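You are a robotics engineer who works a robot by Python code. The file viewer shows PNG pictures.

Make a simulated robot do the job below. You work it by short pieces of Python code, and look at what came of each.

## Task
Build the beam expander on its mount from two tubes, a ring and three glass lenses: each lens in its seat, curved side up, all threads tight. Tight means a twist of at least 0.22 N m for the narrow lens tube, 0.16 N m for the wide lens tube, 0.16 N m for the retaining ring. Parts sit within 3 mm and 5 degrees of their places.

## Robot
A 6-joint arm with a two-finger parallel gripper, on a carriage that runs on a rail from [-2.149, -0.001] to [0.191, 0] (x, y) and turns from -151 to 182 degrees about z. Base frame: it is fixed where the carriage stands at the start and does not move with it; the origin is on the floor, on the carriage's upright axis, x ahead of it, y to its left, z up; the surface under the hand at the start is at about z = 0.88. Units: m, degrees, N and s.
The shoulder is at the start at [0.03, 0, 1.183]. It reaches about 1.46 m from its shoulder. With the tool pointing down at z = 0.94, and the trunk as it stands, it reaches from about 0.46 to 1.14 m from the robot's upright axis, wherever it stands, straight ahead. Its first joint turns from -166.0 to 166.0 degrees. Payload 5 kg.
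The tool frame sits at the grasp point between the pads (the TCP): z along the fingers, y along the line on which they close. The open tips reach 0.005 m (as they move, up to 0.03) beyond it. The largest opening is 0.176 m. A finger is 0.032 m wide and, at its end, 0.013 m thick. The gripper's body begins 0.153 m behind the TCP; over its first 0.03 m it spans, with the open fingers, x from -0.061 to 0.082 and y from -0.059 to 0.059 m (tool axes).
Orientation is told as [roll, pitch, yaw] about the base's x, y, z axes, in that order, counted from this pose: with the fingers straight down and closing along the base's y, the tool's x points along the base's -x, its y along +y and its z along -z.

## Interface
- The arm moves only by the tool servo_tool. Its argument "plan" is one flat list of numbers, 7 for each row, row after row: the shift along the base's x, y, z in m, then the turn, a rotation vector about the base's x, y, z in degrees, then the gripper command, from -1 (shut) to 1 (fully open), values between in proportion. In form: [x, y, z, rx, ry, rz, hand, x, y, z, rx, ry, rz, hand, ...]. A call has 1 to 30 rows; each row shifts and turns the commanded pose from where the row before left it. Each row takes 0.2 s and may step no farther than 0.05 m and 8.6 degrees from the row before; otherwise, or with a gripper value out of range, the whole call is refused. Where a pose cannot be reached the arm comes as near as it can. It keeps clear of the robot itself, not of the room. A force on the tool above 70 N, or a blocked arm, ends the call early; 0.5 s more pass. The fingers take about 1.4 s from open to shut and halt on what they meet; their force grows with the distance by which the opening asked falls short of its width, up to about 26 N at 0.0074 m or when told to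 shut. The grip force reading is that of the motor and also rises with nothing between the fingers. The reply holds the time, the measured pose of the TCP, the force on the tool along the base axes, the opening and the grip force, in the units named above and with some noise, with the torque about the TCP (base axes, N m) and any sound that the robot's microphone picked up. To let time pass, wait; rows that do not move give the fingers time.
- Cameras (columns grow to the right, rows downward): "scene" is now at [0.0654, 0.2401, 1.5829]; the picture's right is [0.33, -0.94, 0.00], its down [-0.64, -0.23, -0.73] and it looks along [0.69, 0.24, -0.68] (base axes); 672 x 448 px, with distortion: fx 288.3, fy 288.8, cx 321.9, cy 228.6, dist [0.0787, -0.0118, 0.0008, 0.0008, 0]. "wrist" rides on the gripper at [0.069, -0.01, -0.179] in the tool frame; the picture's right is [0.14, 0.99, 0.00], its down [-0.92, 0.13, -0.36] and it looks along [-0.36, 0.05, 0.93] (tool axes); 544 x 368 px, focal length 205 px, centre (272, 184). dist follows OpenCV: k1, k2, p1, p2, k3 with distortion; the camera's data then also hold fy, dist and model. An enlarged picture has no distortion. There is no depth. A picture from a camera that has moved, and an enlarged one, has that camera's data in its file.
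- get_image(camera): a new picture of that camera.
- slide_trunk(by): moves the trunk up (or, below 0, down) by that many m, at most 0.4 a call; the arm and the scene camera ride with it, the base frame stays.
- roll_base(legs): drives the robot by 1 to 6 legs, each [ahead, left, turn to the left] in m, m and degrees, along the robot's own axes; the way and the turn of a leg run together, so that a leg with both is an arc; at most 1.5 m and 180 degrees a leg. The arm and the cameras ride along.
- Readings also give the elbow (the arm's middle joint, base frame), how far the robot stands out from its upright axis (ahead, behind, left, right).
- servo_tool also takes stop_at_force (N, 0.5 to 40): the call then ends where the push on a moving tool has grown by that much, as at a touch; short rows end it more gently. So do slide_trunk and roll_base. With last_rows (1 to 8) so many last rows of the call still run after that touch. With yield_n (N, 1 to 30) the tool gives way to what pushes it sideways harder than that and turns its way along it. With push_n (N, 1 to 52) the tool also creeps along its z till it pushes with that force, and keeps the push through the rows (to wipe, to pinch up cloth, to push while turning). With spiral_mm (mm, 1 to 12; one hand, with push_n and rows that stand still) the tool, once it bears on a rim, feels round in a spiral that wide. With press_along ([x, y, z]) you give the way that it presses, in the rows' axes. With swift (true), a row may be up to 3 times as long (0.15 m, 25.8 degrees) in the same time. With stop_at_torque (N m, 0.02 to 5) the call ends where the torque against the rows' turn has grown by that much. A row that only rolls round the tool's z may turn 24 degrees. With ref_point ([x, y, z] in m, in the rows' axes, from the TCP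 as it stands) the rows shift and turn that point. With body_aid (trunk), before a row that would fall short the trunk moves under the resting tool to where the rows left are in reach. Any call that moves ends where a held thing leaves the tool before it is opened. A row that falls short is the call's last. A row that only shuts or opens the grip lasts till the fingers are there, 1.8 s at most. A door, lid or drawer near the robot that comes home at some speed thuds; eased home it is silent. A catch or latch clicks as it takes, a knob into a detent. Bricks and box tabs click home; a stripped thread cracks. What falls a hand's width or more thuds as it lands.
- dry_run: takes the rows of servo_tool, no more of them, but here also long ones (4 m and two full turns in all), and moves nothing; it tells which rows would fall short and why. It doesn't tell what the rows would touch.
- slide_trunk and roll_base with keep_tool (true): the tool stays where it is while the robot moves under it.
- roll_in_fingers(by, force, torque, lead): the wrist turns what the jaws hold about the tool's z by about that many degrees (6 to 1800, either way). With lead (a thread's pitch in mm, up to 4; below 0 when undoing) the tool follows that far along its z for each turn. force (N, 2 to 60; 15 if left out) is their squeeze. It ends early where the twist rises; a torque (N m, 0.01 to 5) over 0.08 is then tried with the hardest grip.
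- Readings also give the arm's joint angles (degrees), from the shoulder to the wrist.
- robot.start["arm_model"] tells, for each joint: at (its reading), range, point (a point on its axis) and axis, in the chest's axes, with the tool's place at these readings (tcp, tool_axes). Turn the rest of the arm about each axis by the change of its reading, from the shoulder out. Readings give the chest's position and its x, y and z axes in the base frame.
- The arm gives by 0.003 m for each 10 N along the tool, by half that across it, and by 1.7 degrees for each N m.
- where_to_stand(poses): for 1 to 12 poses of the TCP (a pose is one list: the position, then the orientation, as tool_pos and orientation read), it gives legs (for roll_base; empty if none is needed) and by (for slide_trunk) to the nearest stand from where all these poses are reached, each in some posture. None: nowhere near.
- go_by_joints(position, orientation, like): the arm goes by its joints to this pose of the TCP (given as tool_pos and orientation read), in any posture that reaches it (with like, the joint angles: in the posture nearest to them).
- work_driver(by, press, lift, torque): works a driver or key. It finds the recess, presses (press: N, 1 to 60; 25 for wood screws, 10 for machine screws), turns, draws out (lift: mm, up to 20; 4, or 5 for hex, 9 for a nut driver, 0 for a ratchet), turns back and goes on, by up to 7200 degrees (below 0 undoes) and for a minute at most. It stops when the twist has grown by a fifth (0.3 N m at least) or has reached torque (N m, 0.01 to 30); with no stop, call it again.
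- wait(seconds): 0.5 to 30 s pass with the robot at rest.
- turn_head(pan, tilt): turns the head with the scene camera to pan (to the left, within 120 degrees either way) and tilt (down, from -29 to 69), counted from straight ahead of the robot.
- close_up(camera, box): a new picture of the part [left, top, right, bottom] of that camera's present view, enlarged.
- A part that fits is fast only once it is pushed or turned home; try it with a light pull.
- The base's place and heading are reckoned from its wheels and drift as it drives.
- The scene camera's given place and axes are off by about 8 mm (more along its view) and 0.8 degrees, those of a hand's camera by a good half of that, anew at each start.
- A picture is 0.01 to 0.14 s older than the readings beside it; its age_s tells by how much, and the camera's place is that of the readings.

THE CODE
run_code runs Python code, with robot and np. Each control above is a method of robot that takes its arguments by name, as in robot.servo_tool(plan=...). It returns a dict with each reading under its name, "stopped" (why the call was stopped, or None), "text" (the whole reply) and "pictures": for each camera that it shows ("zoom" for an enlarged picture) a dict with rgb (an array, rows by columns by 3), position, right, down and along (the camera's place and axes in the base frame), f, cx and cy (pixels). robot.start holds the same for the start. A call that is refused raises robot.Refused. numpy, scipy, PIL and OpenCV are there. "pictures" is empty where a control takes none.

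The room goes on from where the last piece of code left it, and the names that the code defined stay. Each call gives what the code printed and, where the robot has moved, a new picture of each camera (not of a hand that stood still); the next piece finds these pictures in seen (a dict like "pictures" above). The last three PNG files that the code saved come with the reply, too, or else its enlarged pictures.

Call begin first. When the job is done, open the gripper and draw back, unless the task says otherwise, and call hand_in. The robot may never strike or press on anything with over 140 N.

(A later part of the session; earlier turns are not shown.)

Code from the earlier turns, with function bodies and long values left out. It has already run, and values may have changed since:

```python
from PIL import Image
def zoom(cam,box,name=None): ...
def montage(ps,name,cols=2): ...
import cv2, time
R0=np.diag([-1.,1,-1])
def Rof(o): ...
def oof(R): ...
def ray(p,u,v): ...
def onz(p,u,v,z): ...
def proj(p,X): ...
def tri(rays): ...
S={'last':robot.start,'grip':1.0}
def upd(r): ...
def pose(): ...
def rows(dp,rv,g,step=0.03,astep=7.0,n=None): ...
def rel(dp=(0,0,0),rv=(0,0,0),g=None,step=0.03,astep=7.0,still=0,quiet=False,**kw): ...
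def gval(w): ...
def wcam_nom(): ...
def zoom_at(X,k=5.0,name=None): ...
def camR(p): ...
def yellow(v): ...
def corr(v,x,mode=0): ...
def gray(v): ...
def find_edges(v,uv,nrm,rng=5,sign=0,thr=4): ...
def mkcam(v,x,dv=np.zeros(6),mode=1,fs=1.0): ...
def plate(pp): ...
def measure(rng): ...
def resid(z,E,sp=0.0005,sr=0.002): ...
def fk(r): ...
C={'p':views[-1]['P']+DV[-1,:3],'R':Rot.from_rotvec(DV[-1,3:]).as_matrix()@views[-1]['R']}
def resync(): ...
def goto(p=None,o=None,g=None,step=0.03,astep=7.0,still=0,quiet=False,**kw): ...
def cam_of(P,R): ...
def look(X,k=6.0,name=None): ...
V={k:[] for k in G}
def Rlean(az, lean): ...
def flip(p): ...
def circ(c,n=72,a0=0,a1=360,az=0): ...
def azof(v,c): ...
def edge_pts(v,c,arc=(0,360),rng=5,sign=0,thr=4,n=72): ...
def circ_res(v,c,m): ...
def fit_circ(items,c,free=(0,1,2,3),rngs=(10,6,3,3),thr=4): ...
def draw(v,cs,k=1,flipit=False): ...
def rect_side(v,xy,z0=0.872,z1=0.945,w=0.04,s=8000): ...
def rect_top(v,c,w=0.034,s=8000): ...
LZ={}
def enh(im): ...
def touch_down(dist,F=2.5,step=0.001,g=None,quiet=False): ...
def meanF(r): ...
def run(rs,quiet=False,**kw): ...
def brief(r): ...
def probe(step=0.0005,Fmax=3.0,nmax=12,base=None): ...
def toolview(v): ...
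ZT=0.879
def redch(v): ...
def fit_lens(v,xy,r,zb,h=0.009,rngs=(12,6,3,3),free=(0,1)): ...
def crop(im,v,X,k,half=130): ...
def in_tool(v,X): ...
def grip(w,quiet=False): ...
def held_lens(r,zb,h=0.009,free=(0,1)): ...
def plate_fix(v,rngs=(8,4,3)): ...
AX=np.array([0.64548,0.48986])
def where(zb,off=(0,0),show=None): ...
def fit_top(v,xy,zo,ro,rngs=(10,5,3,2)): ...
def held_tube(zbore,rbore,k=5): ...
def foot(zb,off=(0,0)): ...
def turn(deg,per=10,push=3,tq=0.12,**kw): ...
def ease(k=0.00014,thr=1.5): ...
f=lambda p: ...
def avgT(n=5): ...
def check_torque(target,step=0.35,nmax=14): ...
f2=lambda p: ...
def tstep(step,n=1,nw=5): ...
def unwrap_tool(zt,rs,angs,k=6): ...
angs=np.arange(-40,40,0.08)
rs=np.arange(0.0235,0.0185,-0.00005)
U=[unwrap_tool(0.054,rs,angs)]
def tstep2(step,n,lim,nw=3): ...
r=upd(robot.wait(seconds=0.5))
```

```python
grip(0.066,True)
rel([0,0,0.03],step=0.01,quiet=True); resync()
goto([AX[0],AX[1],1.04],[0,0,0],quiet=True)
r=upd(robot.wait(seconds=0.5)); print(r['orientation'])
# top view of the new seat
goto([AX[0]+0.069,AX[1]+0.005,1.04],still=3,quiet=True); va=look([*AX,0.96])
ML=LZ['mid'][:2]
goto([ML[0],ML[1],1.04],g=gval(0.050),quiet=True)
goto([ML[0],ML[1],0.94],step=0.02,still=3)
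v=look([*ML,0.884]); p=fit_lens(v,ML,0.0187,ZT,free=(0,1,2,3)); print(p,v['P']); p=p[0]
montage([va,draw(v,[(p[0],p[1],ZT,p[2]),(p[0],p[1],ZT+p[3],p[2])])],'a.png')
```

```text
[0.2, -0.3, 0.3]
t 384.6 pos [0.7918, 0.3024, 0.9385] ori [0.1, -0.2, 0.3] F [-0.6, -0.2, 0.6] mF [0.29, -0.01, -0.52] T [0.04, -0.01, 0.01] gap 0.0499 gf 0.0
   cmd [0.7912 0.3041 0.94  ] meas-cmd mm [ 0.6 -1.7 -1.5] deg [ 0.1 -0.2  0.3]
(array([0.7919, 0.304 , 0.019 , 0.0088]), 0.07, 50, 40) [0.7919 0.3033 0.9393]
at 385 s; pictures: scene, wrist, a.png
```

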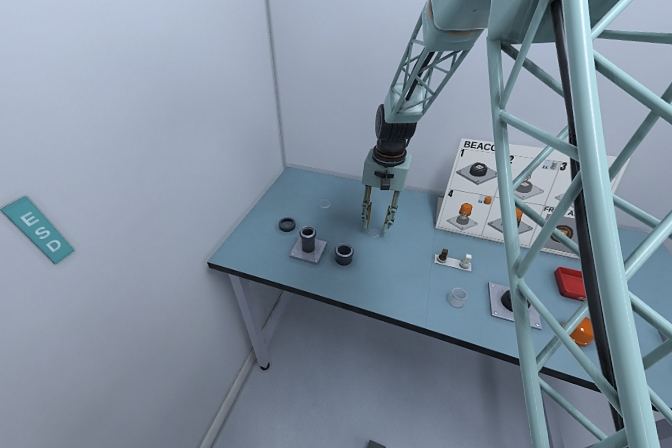

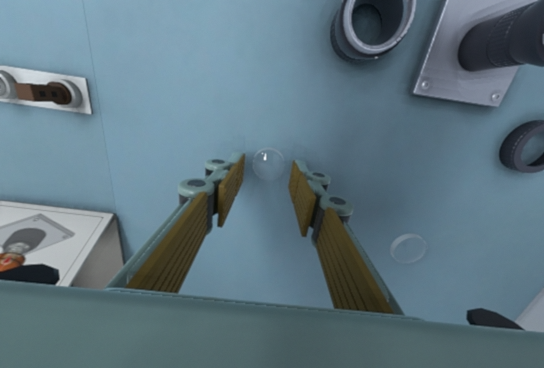

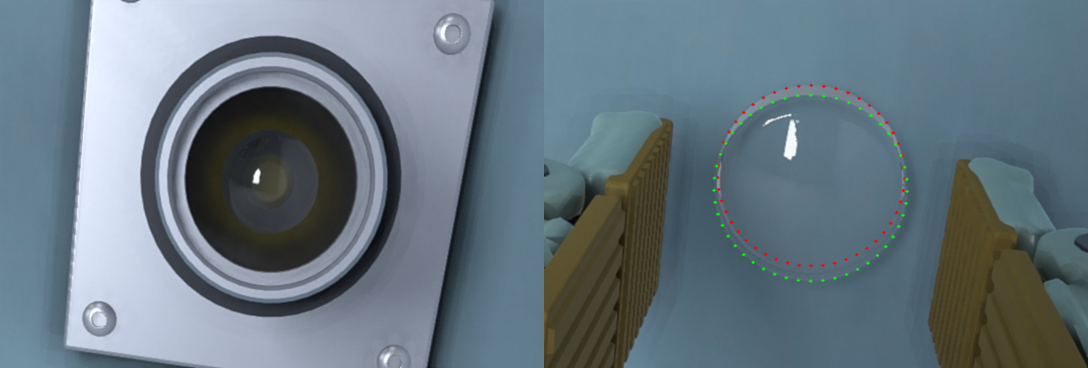

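```python
rel([0.0,0.0007,0.9142-0.9393],[-0.15,0.25,-0.3],step=0.008,still=3); C['R']=R0.copy()
v=look([*ML,0.884]); p=fit_lens(v,p[:2],0.019,ZT)[0]; print(p,v['P'],oof(v['R']),in_tool(v,[p[0],p[1],ZT])*1000)
```

```text
t 386.1 pos [0.791, 0.3053, 0.9146] ori [0.1, -0.2, -0.3] F [0.7, -0.1, -0.5] mF [-0.06, -0.13, -0.25] T [-0.03, 0.01, 0.02] gap 0.0499 gf 0.0
   cmd [0.7912 0.3048 0.9149] meas-cmd mm [-0.2  0.5 -0.3] deg [ 0.25 -0.45  0.  ]
[0.7926 0.3045 0.019  0.009 ] [0.7923 0.305  0.9154] [ 0.0654 -0.1676 -0.2553] [-0.1967 -0.4631 36.4403]
at 386 s; pictures: scene, wrist, 521_zoom.png
```

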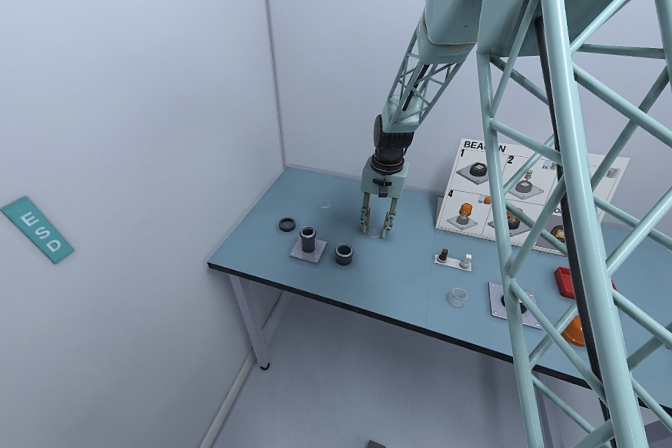

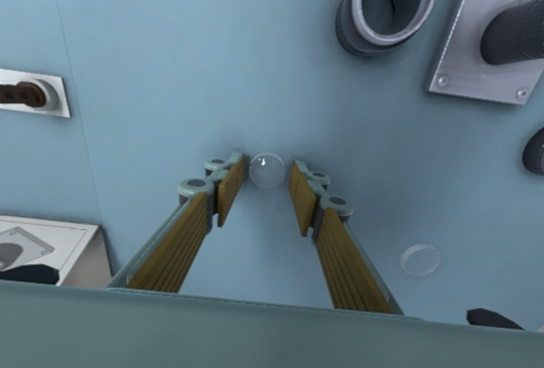

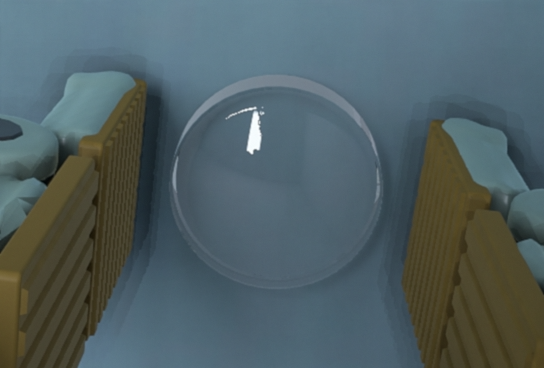

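```python
rel([0.0,-0.0003,-0.0012],still=3)
v=look([*ML,0.884]); p=fit_lens(v,p[:2],0.019,ZT)[0]; print(p,v['P'],in_tool(v,[p[0],p[1],ZT])*1000); zb=v['P'][2]-ZT
grip(0.042,True); grip(0.0325)
rel([0,0,0.01],step=0.005,quiet=True); rel([0,0,0.11],step=0.02,still=2)
ph,q=held_lens(0.019,zb); print(ph[0]*1000,ph[1:]); off=(-ph[0][0],ph[0][1])
im1=draw(q,[(ph[0][0],ph[0][1],-zb,0.019),(ph[0][0],ph[0][1],-zb+0.009,0.019)])
goto([AX[0],AX[1],1.034],step=0.02,quiet=True)
goto([AX[0],AX[1],1.012],step=0.008,still=3)
B,Pf,Rf,v2=where(zb,off); B2,v=foot(zb,off)
v=look([*AX,0.97],5.5)
montage([im1,v,v2],'a.png')
```

```text
t 387.0 pos [0.7923, 0.3043, 0.9142] ori [0.1, -0.2, -0.3] F [-0.1, -0.1, -0.8] mF [0.13, 0.28, 0.15] T [0.01, 0.0, -0.01] gap 0.0499 gf 0.1
   cmd [0.7912 0.3045 0.9137] meas-cmd mm [ 1.1 -0.2  0.5] deg [ 0.1 -0.2 -0.3]
[0.7923 0.3039 0.019  0.009 ] [0.792  0.3043 0.9147] [-0.2279 -0.4526 35.7387]
t 389.8 pos [0.7923, 0.3043, 0.9142] ori [-0.1, 0.3, -0.3] F [-0.3, 0.0, -0.4] mF [-0.11, 0.11, -0.32] T [0.01, -0.05, 0.02] gap 0.0379 gf 14.6
   cmd [0.7912 0.3045 0.9137] meas-cmd mm [ 1.1 -0.2  0.5] deg [-0.1  0.3 -0.3]
t 392.4 pos [0.7926, 0.304, 1.0338] ori [-0.1, 0.4, -0.4] F [0.1, -0.2, -0.7] mF [-0.01, -0.02, 0.69] T [-0.01, -0.02, -0.01] gap 0.0379 gf 15.4
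   cmd [0.7912 0.3045 1.0337] meas-cmd mm [ 1.4 -0.5  0.1] deg [-0.1  0.4 -0.4]
[ 0.4702 -0.1329 19.      9.    ] (0.19, 50, 38)
t 396.5 pos [0.6477, 0.4884, 1.0132] ori [0.1, 0.0, -0.3] F [0.4, 0.2, -0.6] mF [-0.16, 0.42, -1.06] T [0.03, 0.01, -0.01] gap 0.0379 gf 14.9
   cmd [0.6455 0.4899 1.012 ] meas-cmd mm [ 2.2 -1.5  1.2] deg [ 0.1 -0.  -0.3]
TCP read [0.6472 0.4886 1.0125] plate [0.6466 0.4881 1.0128] ori [ 0.09 -0.01 -0.3 ] [40, 25, 3, 26] 0.16 | part bottom err mm [ 1.63 -1.83] z 0.9770
   by foot: part bottom err mm [ 1.77 -1.73] (0.04, 72)
at 397 s; pictures: scene, wrist, a.png
```

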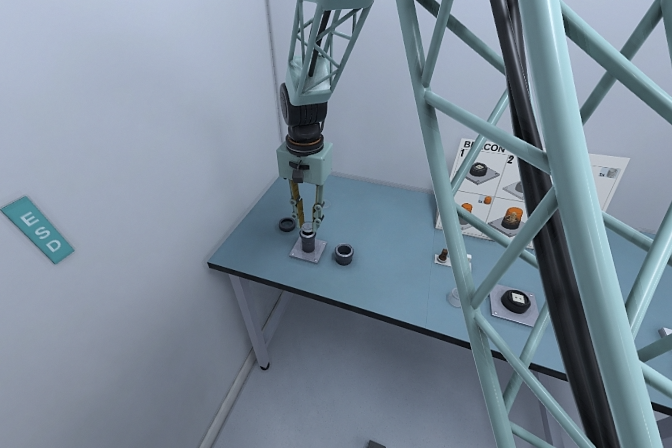

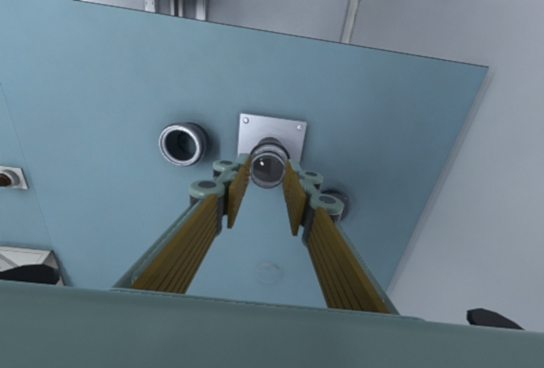

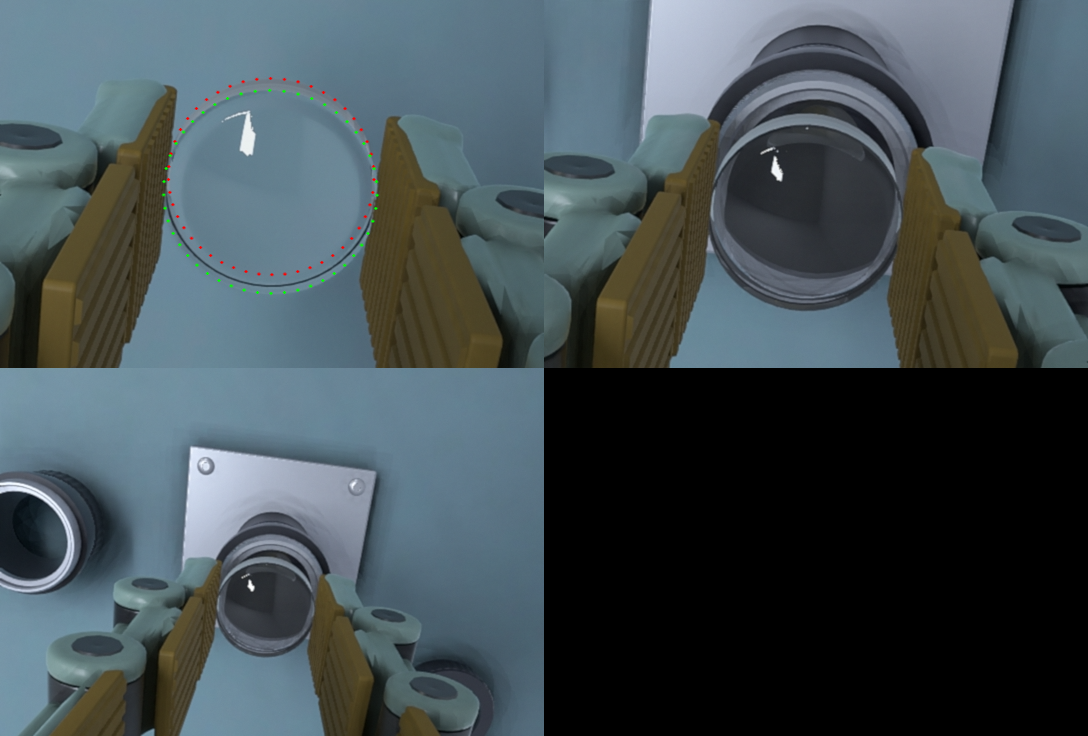

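```python
rel([-0.0017,0.0018,-0.0055],step=0.003,still=3)
B,Pf,Rf,v2=where(zb,off); B2,v=foot(zb,off)
v=look([*AX,0.97],5.5)
Image.fromarray(cv2.resize(v['rgb'],None,fx=2,fy=2,interpolation=cv2.INTER_CUBIC)).save('a.png')
```

```text
t 397.8 pos [0.6449, 0.4913, 1.0067] ori [0.1, 0.0, -0.3] F [0.2, 0.1, 0.0] mF [0.14, 0.54, -0.66] T [0.01, -0.01, 0.01] gap 0.0379 gf 14.6
   cmd [0.6438 0.4917 1.0065] meas-cmd mm [ 1.1 -0.4  0.2] deg [ 0.1 -0.  -0.3]
TCP read [0.6446 0.4921 1.0069] plate [0.6452 0.4901 1.0073] ori [ 0.03 -0.01 -0.29] [40, 24, 6, 28] 0.13 | part bottom err mm [0.24 0.14] z 0.9716
   by foot: part bottom err mm [0.35 0.22] (0.07, 72)
at 398 s; pictures: scene, wrist, a.png
```

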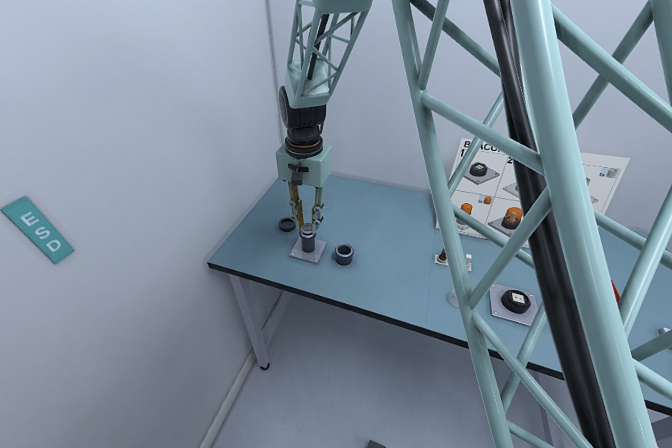

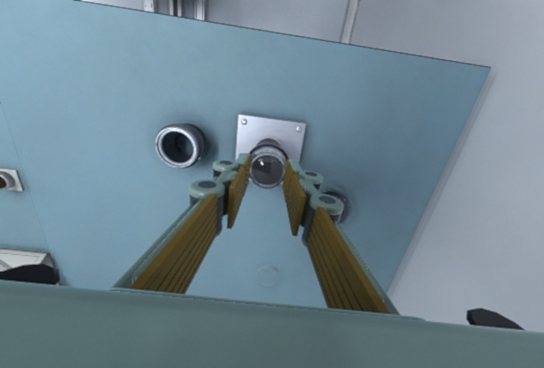

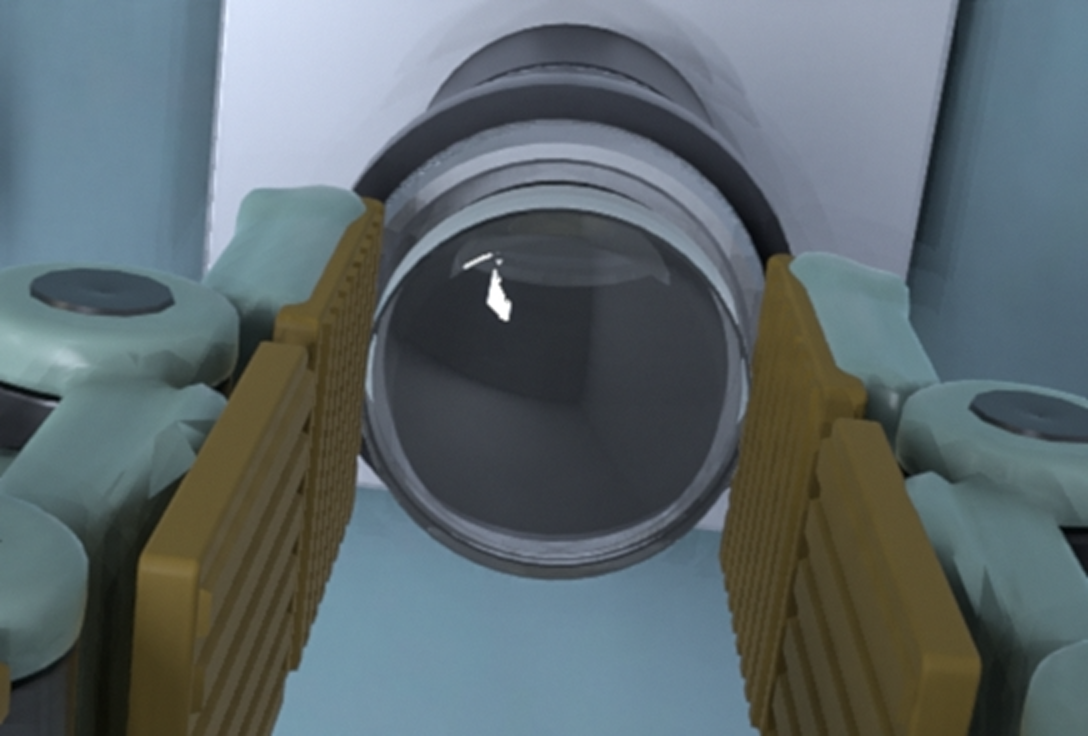

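```python
rel([-0.0004,-0.0002,-0.002],step=0.001,still=3)
B,Pf,Rf,v2=where(zb,off)
if np.linalg.norm(B[:2]-AX)<0.0005:
    r=touch_down(0.009,2.5,0.0008)
    r=upd(robot.wait(seconds=0.6)); brief(r)
    B,Pf,Rf,v2=where(zb,off)
v=look([*AX,0.97],5.5)
Image.fromarray(cv2.resize(v['rgb'],None,fx=2,fy=2,interpolation=cv2.INTER_CUBIC)).save('a.png')
```

```text
t 399.1 pos [0.645, 0.4912, 1.005] ori [0.1, 0.0, -0.3] F [-0.6, -0.2, -0.6] mF [-0.13, -0.14, -0.41] T [0.0, -0.03, 0.02] gap 0.0379 gf 14.2
   cmd [0.6434 0.4915 1.0045] meas-cmd mm [ 1.6 -0.3  0.5] deg [ 0.1 -0.  -0.3]
TCP read [0.645  0.4915 1.0044] plate [0.6451 0.4901 1.005 ] ori [ 0.04 -0.07 -0.26] [40, 24, 3, 28] 0.18 | part bottom err mm [0.12 0.1 ] z 0.9693
t 402.3 pos [0.6446, 0.4907, 0.997] ori [0.1, 0.0, -0.3] F [-0.1, -0.4, 0.5] mF None T [-0.01, 0.03, 0.02] gap 0.0379 gf 14.6
   | stopped in row 12: the force on the tool changed by as much as was asked; the commanded pose now lies on the row's line, as far along as the tool got
   cmd [0.6434 0.4915 0.997 ] meas-cmd mm [ 1.2 -0.8  0. ] deg [ 0.1 -0.  -0.3]
t 402.9 pos [0.6446, 0.4908, 0.997] ori [0.1, 0.0, -0.3] F [-0.2, 0.0, 0.3] mF [-0.1, 0.04, -0.19] T [0.02, 0.02, 0.01] gap 0.0379 gf 15.1
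TCP read [0.6444 0.4906 0.9978] plate [0.6446 0.4898 0.9977] ori [ 0.02  0.03 -0.29] [40, 23, 4, 27] 0.19 | part bottom err mm [-0.45 -0.2 ] z 0.9620
at 403 s; pictures: scene, wrist, a.png
```

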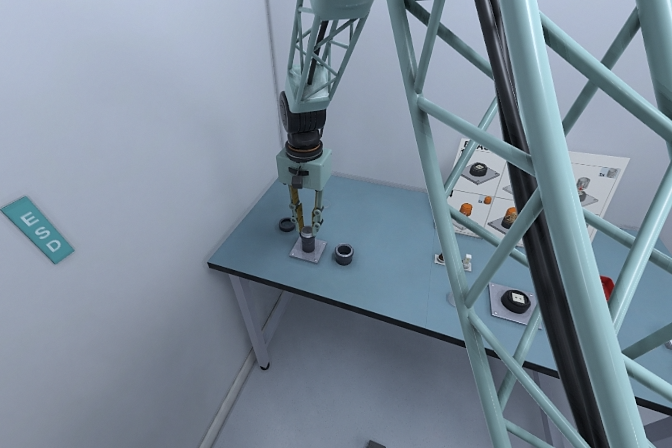

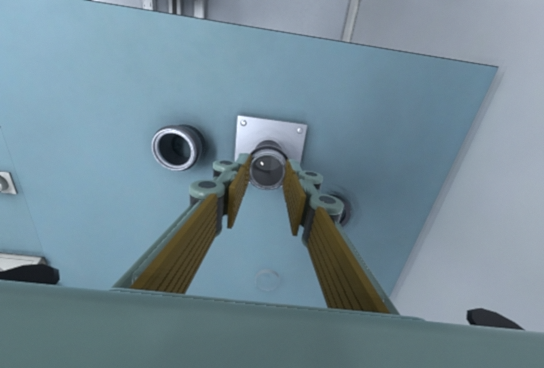

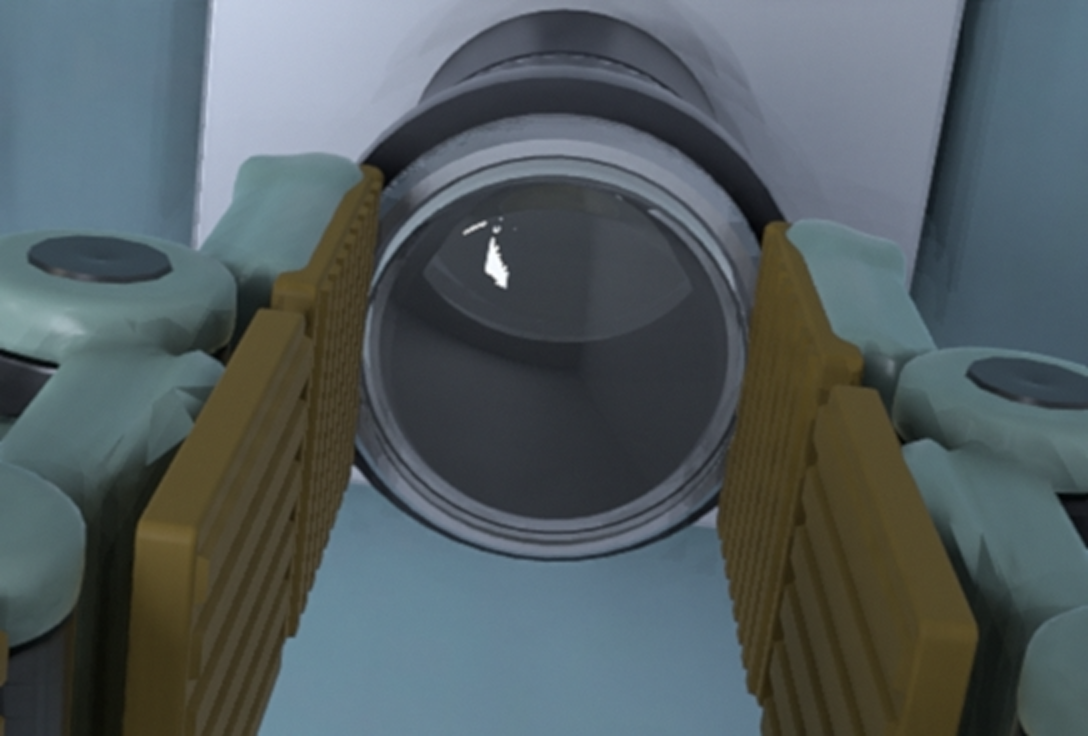

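```python
grip(0.049,True)
rel([0,0,0.012],step=0.004,quiet=True); goto([0.64,0.4899,1.04],g=gval(0.08),still=2,quiet=True)
v=look([*AX,0.965],6)
W0=np.array([0.6469,0.3717])
goto([W0[0]+0.069,W0[1]+0.005,1.04],quiet=True); goto([W0[0]+0.069,W0[1]+0.005,1.01],still=3,quiet=True); va=look([*W0,0.92])
zs=zoom('scene',[262,205,374,280])
goto([W0[0],W0[1],1.01],quiet=True,still=2); vb=look([*W0,0.915],5.5)
cb=fit_circ([(va,(0,360),1),(V['wide'][0],(0,360),1),(vb,(-50,50),1)],(*W0,0.922,0.021),rngs=(8,5,3,2)); print('bore',cb[0]*1000,cb[1:])
montage([v,zs,draw(va,[cb[0]]),draw(vb,[cb[0]])],'a.png')
```

```text
bore [647.7002 371.7178 924.4079  21.1995] (0.17, 157)
at 410 s; pictures: scene, wrist, a.png
```

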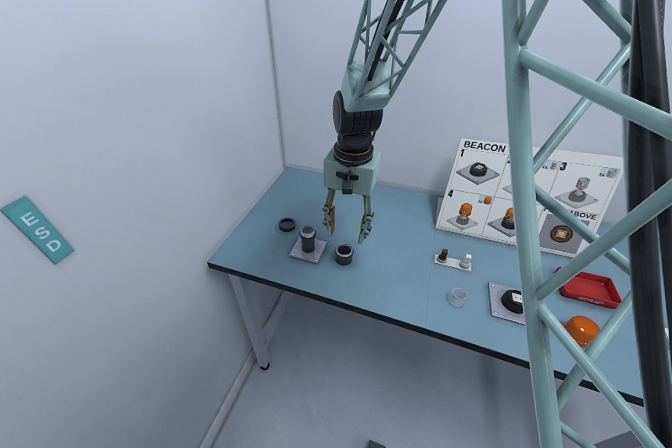

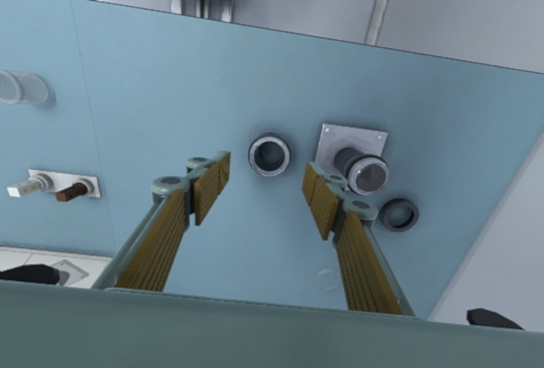

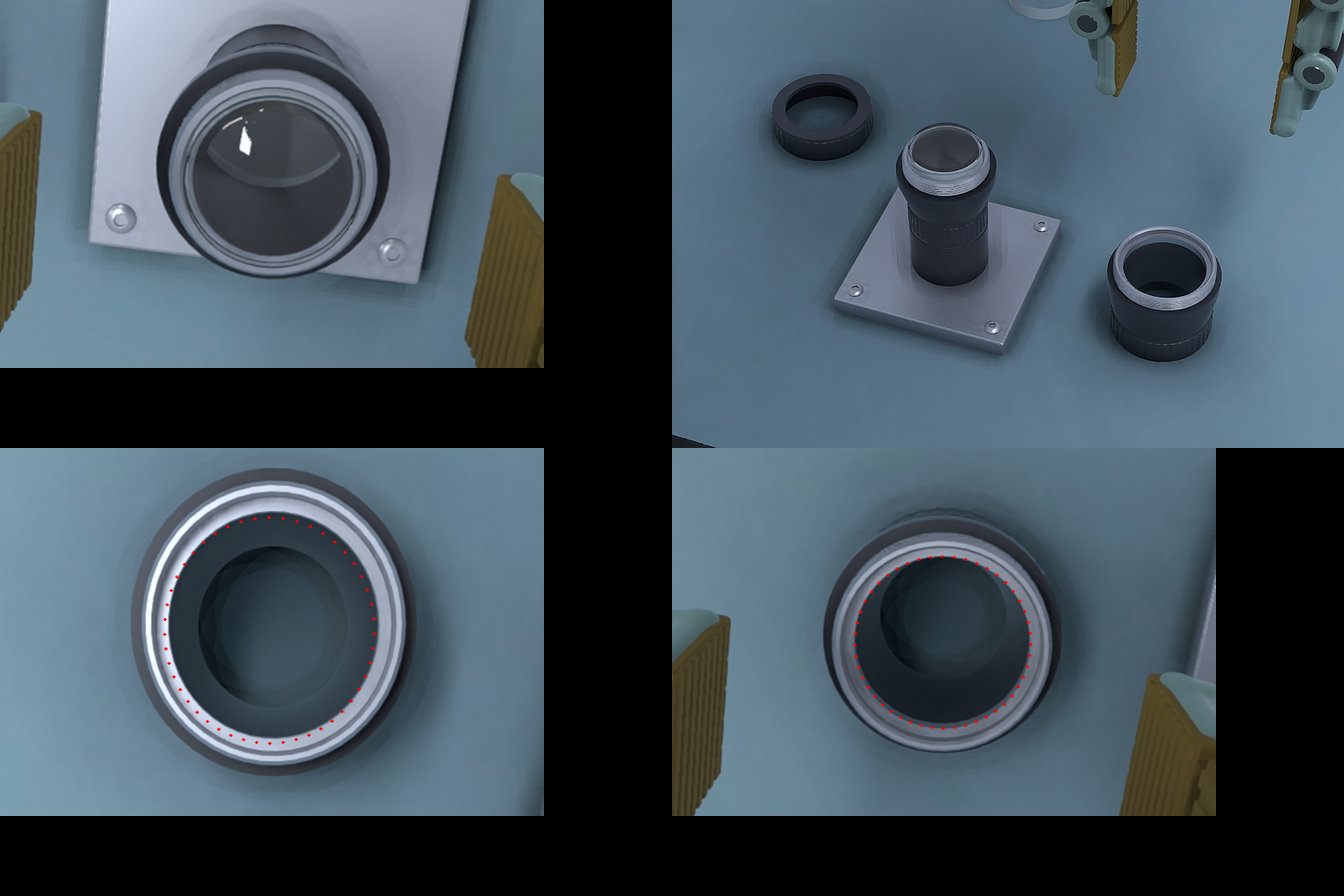

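```python
goto([0.6472,0.3718,1.03],quiet=True)
goto([0.6472,0.3718,1.03],[0,0,90],g=gval(0.072),quiet=True)
goto([0.6460,0.3722,0.97],step=0.02,still=2,quiet=True)
def wide_off():
    v=look([*W0,0.915],4.6); c2=fit_circ([(v,(-60,60),1)],(0.6472,0.3718,0.9220,0.0212),free=(0,1),rngs=(10,5,3,2))
    print(v['P'],oof(v['R']),c2,'off base mm',((c2[0][:2]-v['P'][:2])*1000).round(2)); return c2[0][:2]-v['P'][:2],v,c2[0]
d,v,c2=wide_off()
rel([d[0],d[1],0.9335-v['P'][2]],step=0.008,still=3)
d,v,c2=wide_off()
Image.fromarray(draw(v,[c2],2)).save('a.png')
```

```text
[0.6479 0.3704 0.9703] [ 0.2115 -0.165  89.8967] (array([0.6466, 0.3715, 0.922 , 0.0212]), 0.22, 72) off base mm [-1.27  1.18]
t 416.4 pos [0.6453, 0.3726, 0.9328] ori [0.1, -0.2, 89.9] F [0.3, -0.1, 0.0] mF [0.17, -0.15, -0.2] T [-0.02, 0.01, 0.01] gap 0.0717 gf 0.1
   cmd [0.6447 0.3734 0.9332] meas-cmd mm [ 0.6 -0.8 -0.4] deg [ 0.2  0.1 -0.1]
[0.6462 0.3719 0.9335] [ 0.1082 -0.1223 89.893 ] (array([0.6475, 0.3712, 0.922 , 0.0212]), 0.26, 72) off base mm [ 1.28 -0.73]
at 416 s; pictures: scene, wrist, a.png
```

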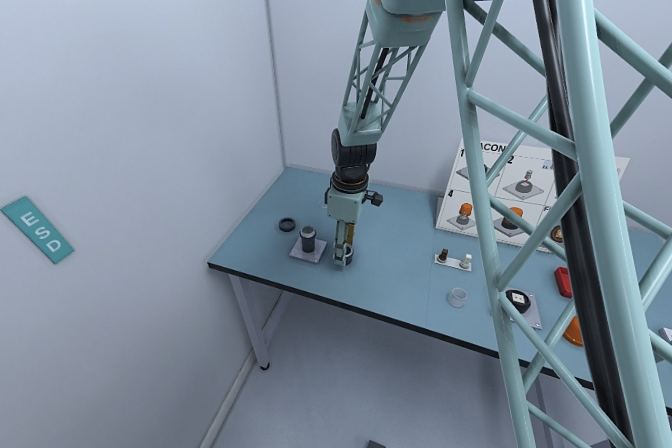

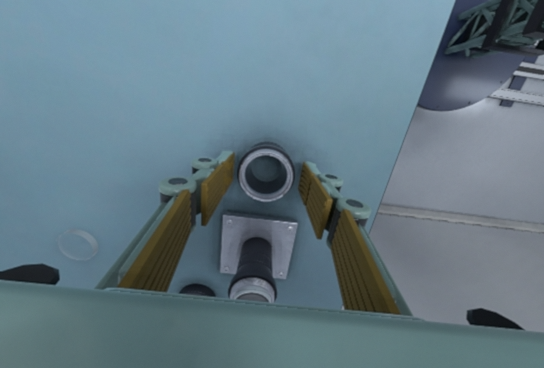

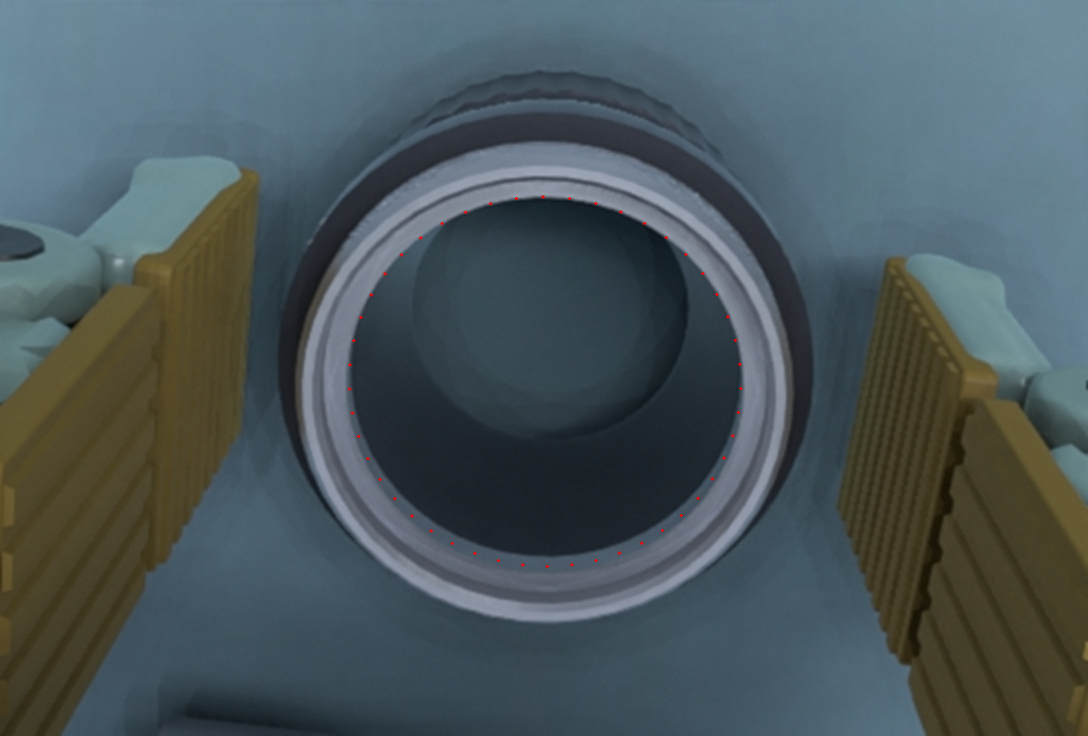

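```python
rel([0.0012,-0.0008,0],still=3,quiet=True)
def wide_off():
    v=look([*W0,0.915],4.6); c2=fit_circ([(v,(-80,80),1)],(0.6472,0.3718,0.9220,0.0210),free=(0,1,3),rngs=(10,5,3,2))
    print(v['P'],oof(v['R']),c2[0]*1000,c2[1:],'off base mm',((c2[0][:2]-v['P'][:2])*1000).round(2)); return c2[0][:2]-v['P'][:2],v,c2[0]
d,v,c2=wide_off()
if np.linalg.norm(d)>0.0006:
    rel([d[0]*0.8,d[1]*0.8,0],still=3,quiet=True); d,v,c2=wide_off()
grip(0.062,True); grip(0.054,True); grip(0)
d,v,c2=wide_off(); zb=v['P'][2]-ZT; zbore=v['P'][2]-0.922; rb=c2[3]
rel([0,0,0.01],step=0.005,quiet=True); rel([0,0,0.125],step=0.02,still=2)
h,q=held_tube(zbore,rb,4.6)
montage([v,q],'a.png'); print(zb,zbore)
```

```text
[0.6474 0.3711 0.9323] [ 0.1055 -0.163  89.9085] [647.2396 371.4353 922.      21.3744] (0.08, 72) off base mm [-0.13  0.33]
t 421.6 pos [0.6471, 0.3714, 0.932] ori [0.1, -0.2, 89.9] F [0.3, -0.1, 0.0] mF [-0.04, 0.37, -0.03] T [0.0, -0.02, -0.01] gap 0.0586 gf 24.7
   cmd [0.6459 0.3726 0.9332] meas-cmd mm [ 1.2 -1.2 -1.2] deg [ 0.2  0.1 -0.1]
[0.6473 0.3712 0.9323] [ 0.1088 -0.1628 89.9077] [647.3658 371.4818 922.      21.373 ] (0.08, 72) off base mm [0.1  0.28]
t 424.3 pos [0.6467, 0.3701, 1.0687] ori [0.2, -0.1, 89.9] F [0.0, 0.0, -1.8] mF [0.2, -0.4, -0.47] T [-0.03, 0.0, 0.0] gap 0.0586 gf 25.0
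   cmd [0.6459 0.3726 1.0682] meas-cmd mm [ 0.8 -2.5  0.5] deg [ 0.1  0.2 -0.1]
held bore centre, tool mm [-0.21 -0.12 10.34] (0.06, 72)
0.05334092580993466 0.01034092580993462
at 424 s; pictures: scene, wrist, a.png
```

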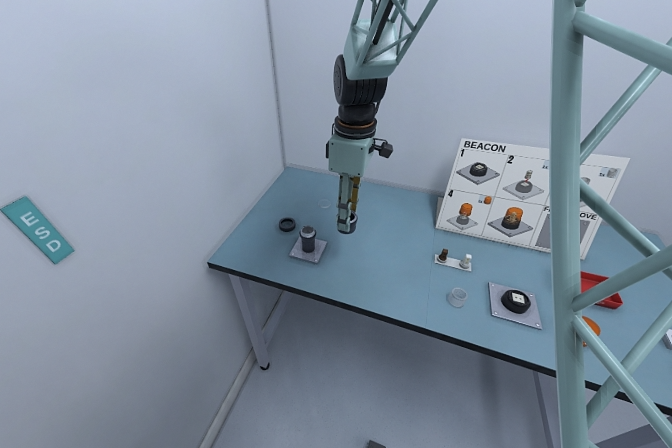

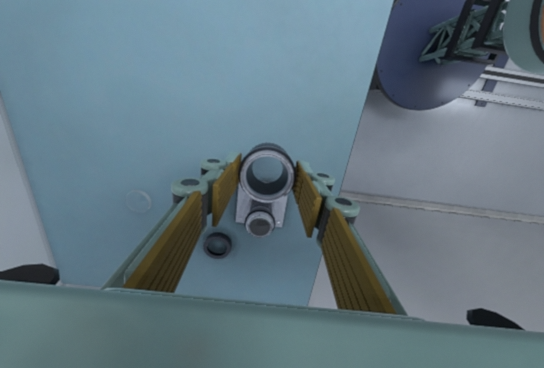

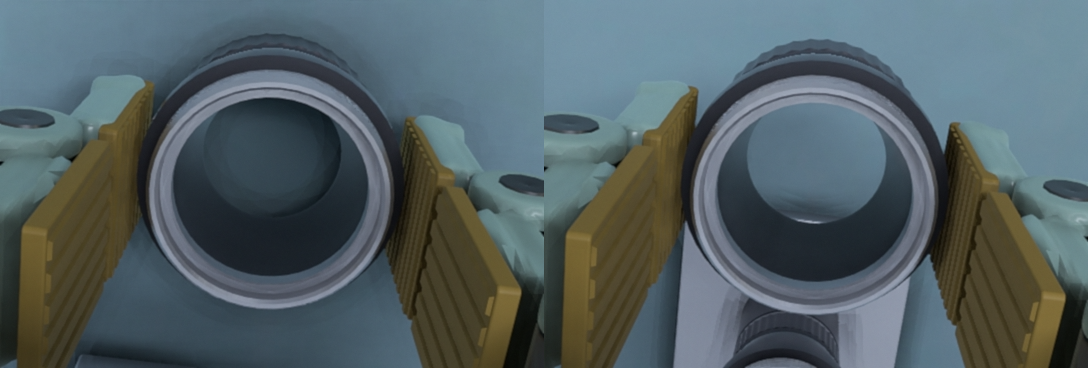

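```python
goto([AX[0],AX[1],1.068],step=0.02,quiet=True)
goto([AX[0],AX[1],1.068],[0,0,178],still=1,quiet=True)
goto([AX[0],AX[1],1.037],step=0.006,still=3)
h,q=held_tube(zbore,rb,4.6)
B,Pf,Rf,v2=where(zb,h[:2]); B2,v=foot(zb,h[:2])
e=(B[:2]+B2[:2])/2-AX
rel([-e[0],-e[1],0.9725-B[2]],step=0.003,still=3)
B,Pf,Rf,v2=where(zb,h[:2]); B2,v=foot(zb,h[:2])
montage([v,v2],'a.png')
```

```text
t 430.8 pos [0.6463, 0.487, 1.0381] ori [0.2, 0.1, 177.8] F [-0.1, 0.2, -1.1] mF [-0.34, -0.02, -1.33] T [0.02, -0.02, 0.04] gap 0.0586 gf 24.8
   cmd [0.6455 0.4899 1.037 ] meas-cmd mm [ 0.8 -2.9  1.1] deg [-0.2  -0.09 -0.2 ]
held bore centre, tool mm [-0.24 -0.11 10.34] (0.06, 72)
TCP read [0.6471 0.4876 1.0383] plate [0.6473 0.4881 1.038 ] ori [  0.18   0.15 177.94] [2, 25, 40, 29] 0.3 | part bottom err mm [ 1.74 -1.82] z 0.9846
   by foot: part bottom err mm [ 1.49 -1.75] (0.06, 72)
t 432.5 pos [0.6453, 0.4891, 1.0248] ori [0.2, 0.1, 177.8] F [0.8, 0.2, -2.2] mF [0.08, 0.23, -1.27] T [0.0, -0.03, -0.03] gap 0.0586 gf 24.4
   cmd [0.6439 0.4916 1.0249] meas-cmd mm [ 1.4 -2.5 -0.1] deg [-0.2  -0.09 -0.2 ]
TCP read [0.6456 0.4901 1.0248] plate [0.6455 0.4899 1.025 ] ori [  0.15   0.18 178.09] [0, 25, 40, 8] 0.35 | part bottom err mm [-0.08 -0.02] z 0.9717
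   by foot: part bottom err mm [-0.44  0.  ] (0.06, 72)
at 433 s; pictures: scene, wrist, a.png
```

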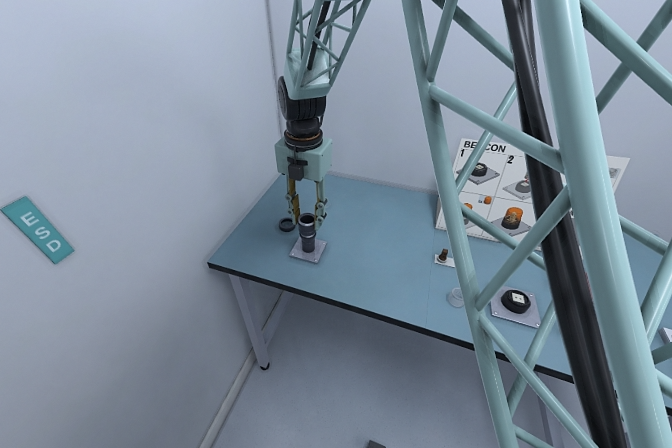

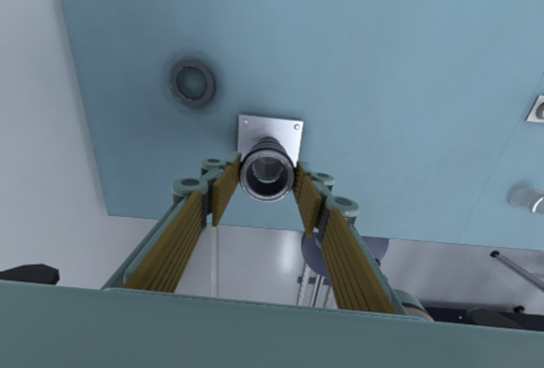

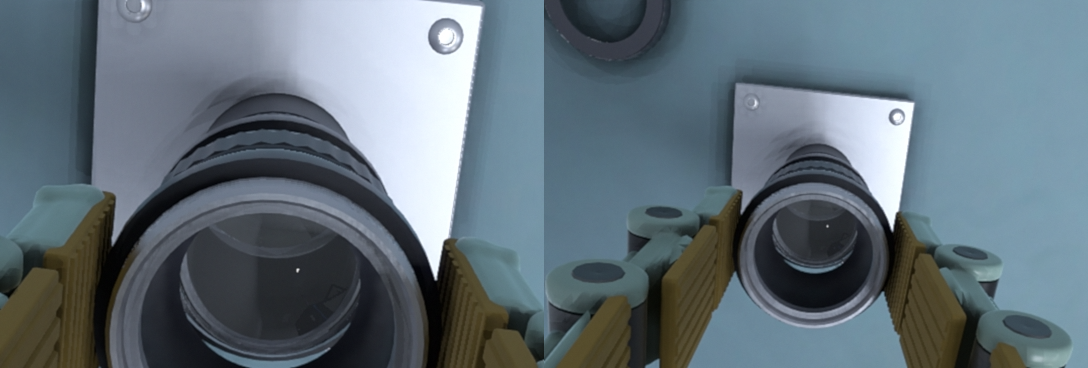

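```python
r=touch_down(0.012,3,0.0008)
r=upd(robot.wait(seconds=0.6)); brief(r)
B,Pf,Rf,v2=where(zb,h[:2]); h2,q=held_tube(zbore,rb,4.6)
za=zoom('scene',[252,190,364,265])
print(B[2])
if B[2]<0.966:
    ease()
    for i in range(5):
        r=turn(60,quiet=True)
        if r['stopped']: break
        ease()
zb2=zoom('scene',[252,190,364,265])
f=lambda p: cv2.resize((255*(p['rgb'][110:390,240:430]/255.)**0.65).astype(np.uint8),None,fx=3,fy=3,interpolation=cv2.INTER_CUBIC)
montage([f(za),f(zb2)],'a.png')
```

```text
t 435.3 pos [0.6449, 0.4904, 1.0163] ori [0.2, 0.1, 177.8] F [0.3, 0.8, -2.7] mF None T [-0.01, -0.01, 0.01] gap 0.0586 gf 24.8
   | stopped in row 11: the force on the tool changed by as much as was asked; the commanded pose now lies on the row's line, as far along as the tool got
   cmd [0.6439 0.4916 1.0163] meas-cmd mm [ 1.  -1.2  0. ] deg [-0.2  -0.09 -0.2 ]
t 435.9 pos [0.6449, 0.4904, 1.0163] ori [0.2, 0.1, 177.8] F [-0.5, 0.1, -4.0] mF [-0.24, -0.05, -2.56] T [0.02, 0.01, -0.02] gap 0.0586 gf 25.0
TCP read [0.6456 0.4904 1.0167] plate [0.6462 0.4897 1.0177] ori [  0.16   0.09 178.05] [0, 24, 40, 26] 0.35 | part bottom err mm [ 0.56 -0.17] z 0.9644
held bore centre, tool mm [-0.01 -0.13 10.34] (0.1, 72)
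0.9643572195790326
  F [-0.06 -0.01 -2.87] [-0.03, 0.0, 0.0]
t 438.2 pos [0.6448, 0.4903, 1.0161] ori [0.2, 0.2, 117.6] F [-0.5, 0.6, 0.2] mF None T [-0.02, -0.01, -0.01] gap 0.0586 gf 25.4
   cmd [0.6448 0.4903 1.0161] meas-cmd mm [0. 0. 0.] deg [0. 0. 0.]
  F [-0.06 -0.17 -0.16] [0.05, 0.02, -0.06]
t 440.4 pos [0.6447, 0.4902, 1.0158] ori [0.0, 0.2, 57.5] F [0.0, 1.2, 3.2] mF None T [0.0, 0.07, -0.06] gap 0.0586 gf 24.7
   cmd [0.6447 0.4902 1.0158] meas-cmd mm [0. 0. 0.] deg [0. 0. 0.]
  F [-0.43  0.31  2.54] [0.0, 0.05, -0.01]
t 442.7 pos [0.6449, 0.49, 1.0167] ori [0.1, 0.0, -2.3] F [-0.5, 0.4, 3.1] mF None T [-0.01, -0.01, 0.04] gap 0.0586 gf 24.3
   cmd [0.6449 0.49   1.0167] meas-cmd mm [0. 0. 0.] deg [0. 0. 0.]
  F [-0.55  0.27  2.67] [0.0, 0.01, 0.02]
t 444.9 pos [0.645, 0.4902, 1.0165] ori [0.0, 0.2, -62.3] F [-0.4, 0.3, 0.4] mF None T [-0.01, -0.05, -0.01] gap 0.0586 gf 25.7
   cmd [0.645  0.4902 1.0165] meas-cmd mm [0. 0. 0.] deg [0. 0. 0.]
  F [0.33 0.03 0.1 ] [0.02, -0.03, -0.02]
t 447.3 pos [0.6451, 0.4902, 1.0162] ori [0.1, 0.2, -122.2] F [3.5, 1.2, 0.1] mF None T [0.0, -0.04, 0.02] gap 0.0586 gf 24.9
   cmd [0.6451 0.4902 1.0162] meas-cmd mm [0. 0. 0.] deg [0. 0. 0.]
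  eased [3.07 1.46 0.24] -> [ 0.82 -0.11  2.66] [0.6451, 0.4902, 1.0162] [0.0, 0.2, -122.2] [0.01, -0.03, 0.02]
at 449 s; pictures: scene, wrist, a.png
```

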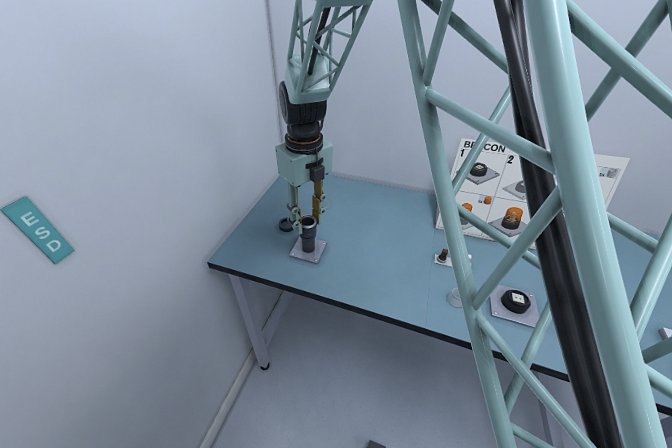

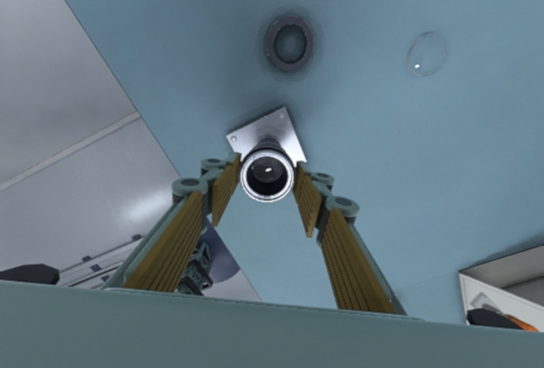

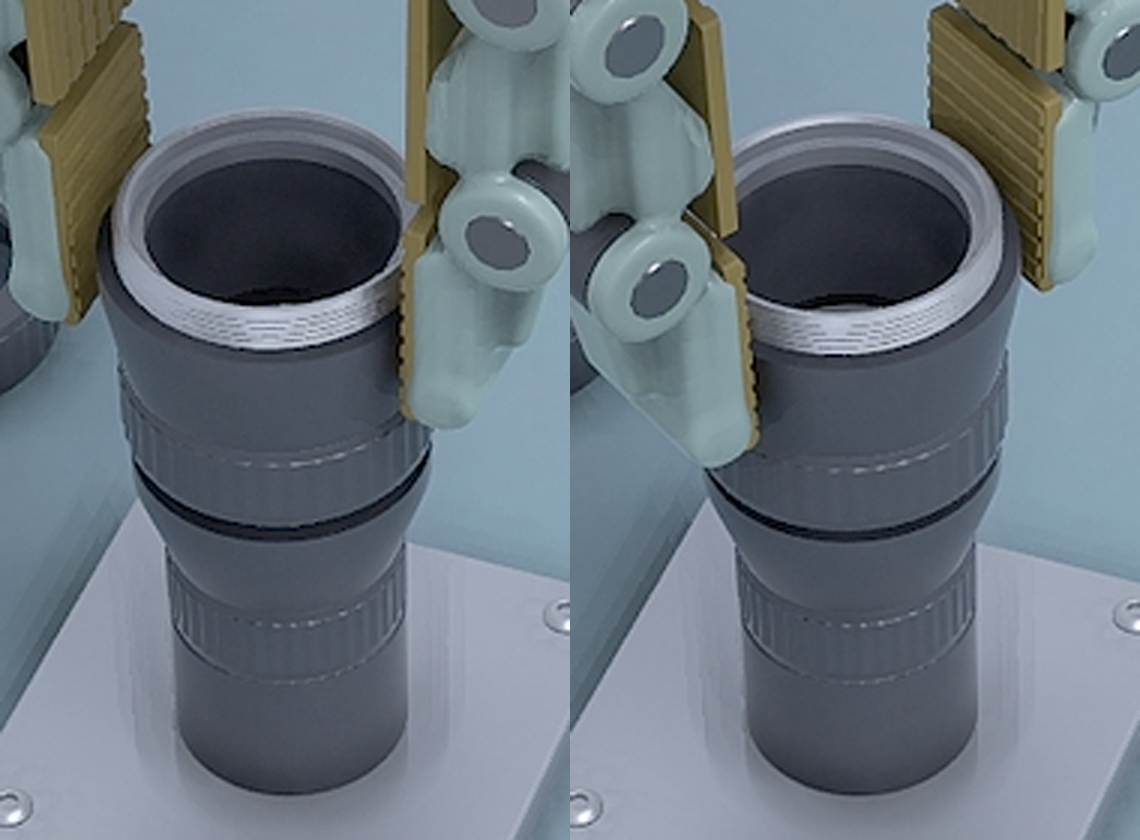

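```python
grip(0.068,True)
rel([0,0,0],[0,0,200],astep=8,still=2)
r=upd(robot.roll_in_fingers(by=600,force=18,torque=0.10,lead=1.5)); brief(r); resync(); print(r['joint angles'])
zc=zoom('scene',[252,190,364,265])
montage([f(zb2),f(zc)],'a.png')
```

```text
t 456.6 pos [0.6449, 0.4907, 1.0152] ori [0.0, -0.2, 77.9] F [0.4, -1.0, 0.4] mF [-0.28, 0.5, 0.11] T [0.01, 0.0, 0.03] gap 0.0675 gf 0.1
   cmd [0.6455 0.4904 1.0162] meas-cmd mm [-0.6  0.3 -1. ] deg [ 0.37 -0.18  0.1 ]
t 492.6 pos [0.6459, 0.4912, 1.0133] ori [-0.4, -0.1, 18.0] F [-0.6, 0.8, -0.7] mF [-0.24, -0.13, -0.13] T [0.03, 0.01, -0.02] gap 0.0726 gf 0.1
   | fingers rolled: 600.0
   | strokes: 5
[-38.8, 38.4, 0.0, 99.5, -0.8, 42.1, 21.4]
at 493 s; pictures: scene, wrist, a.png
```

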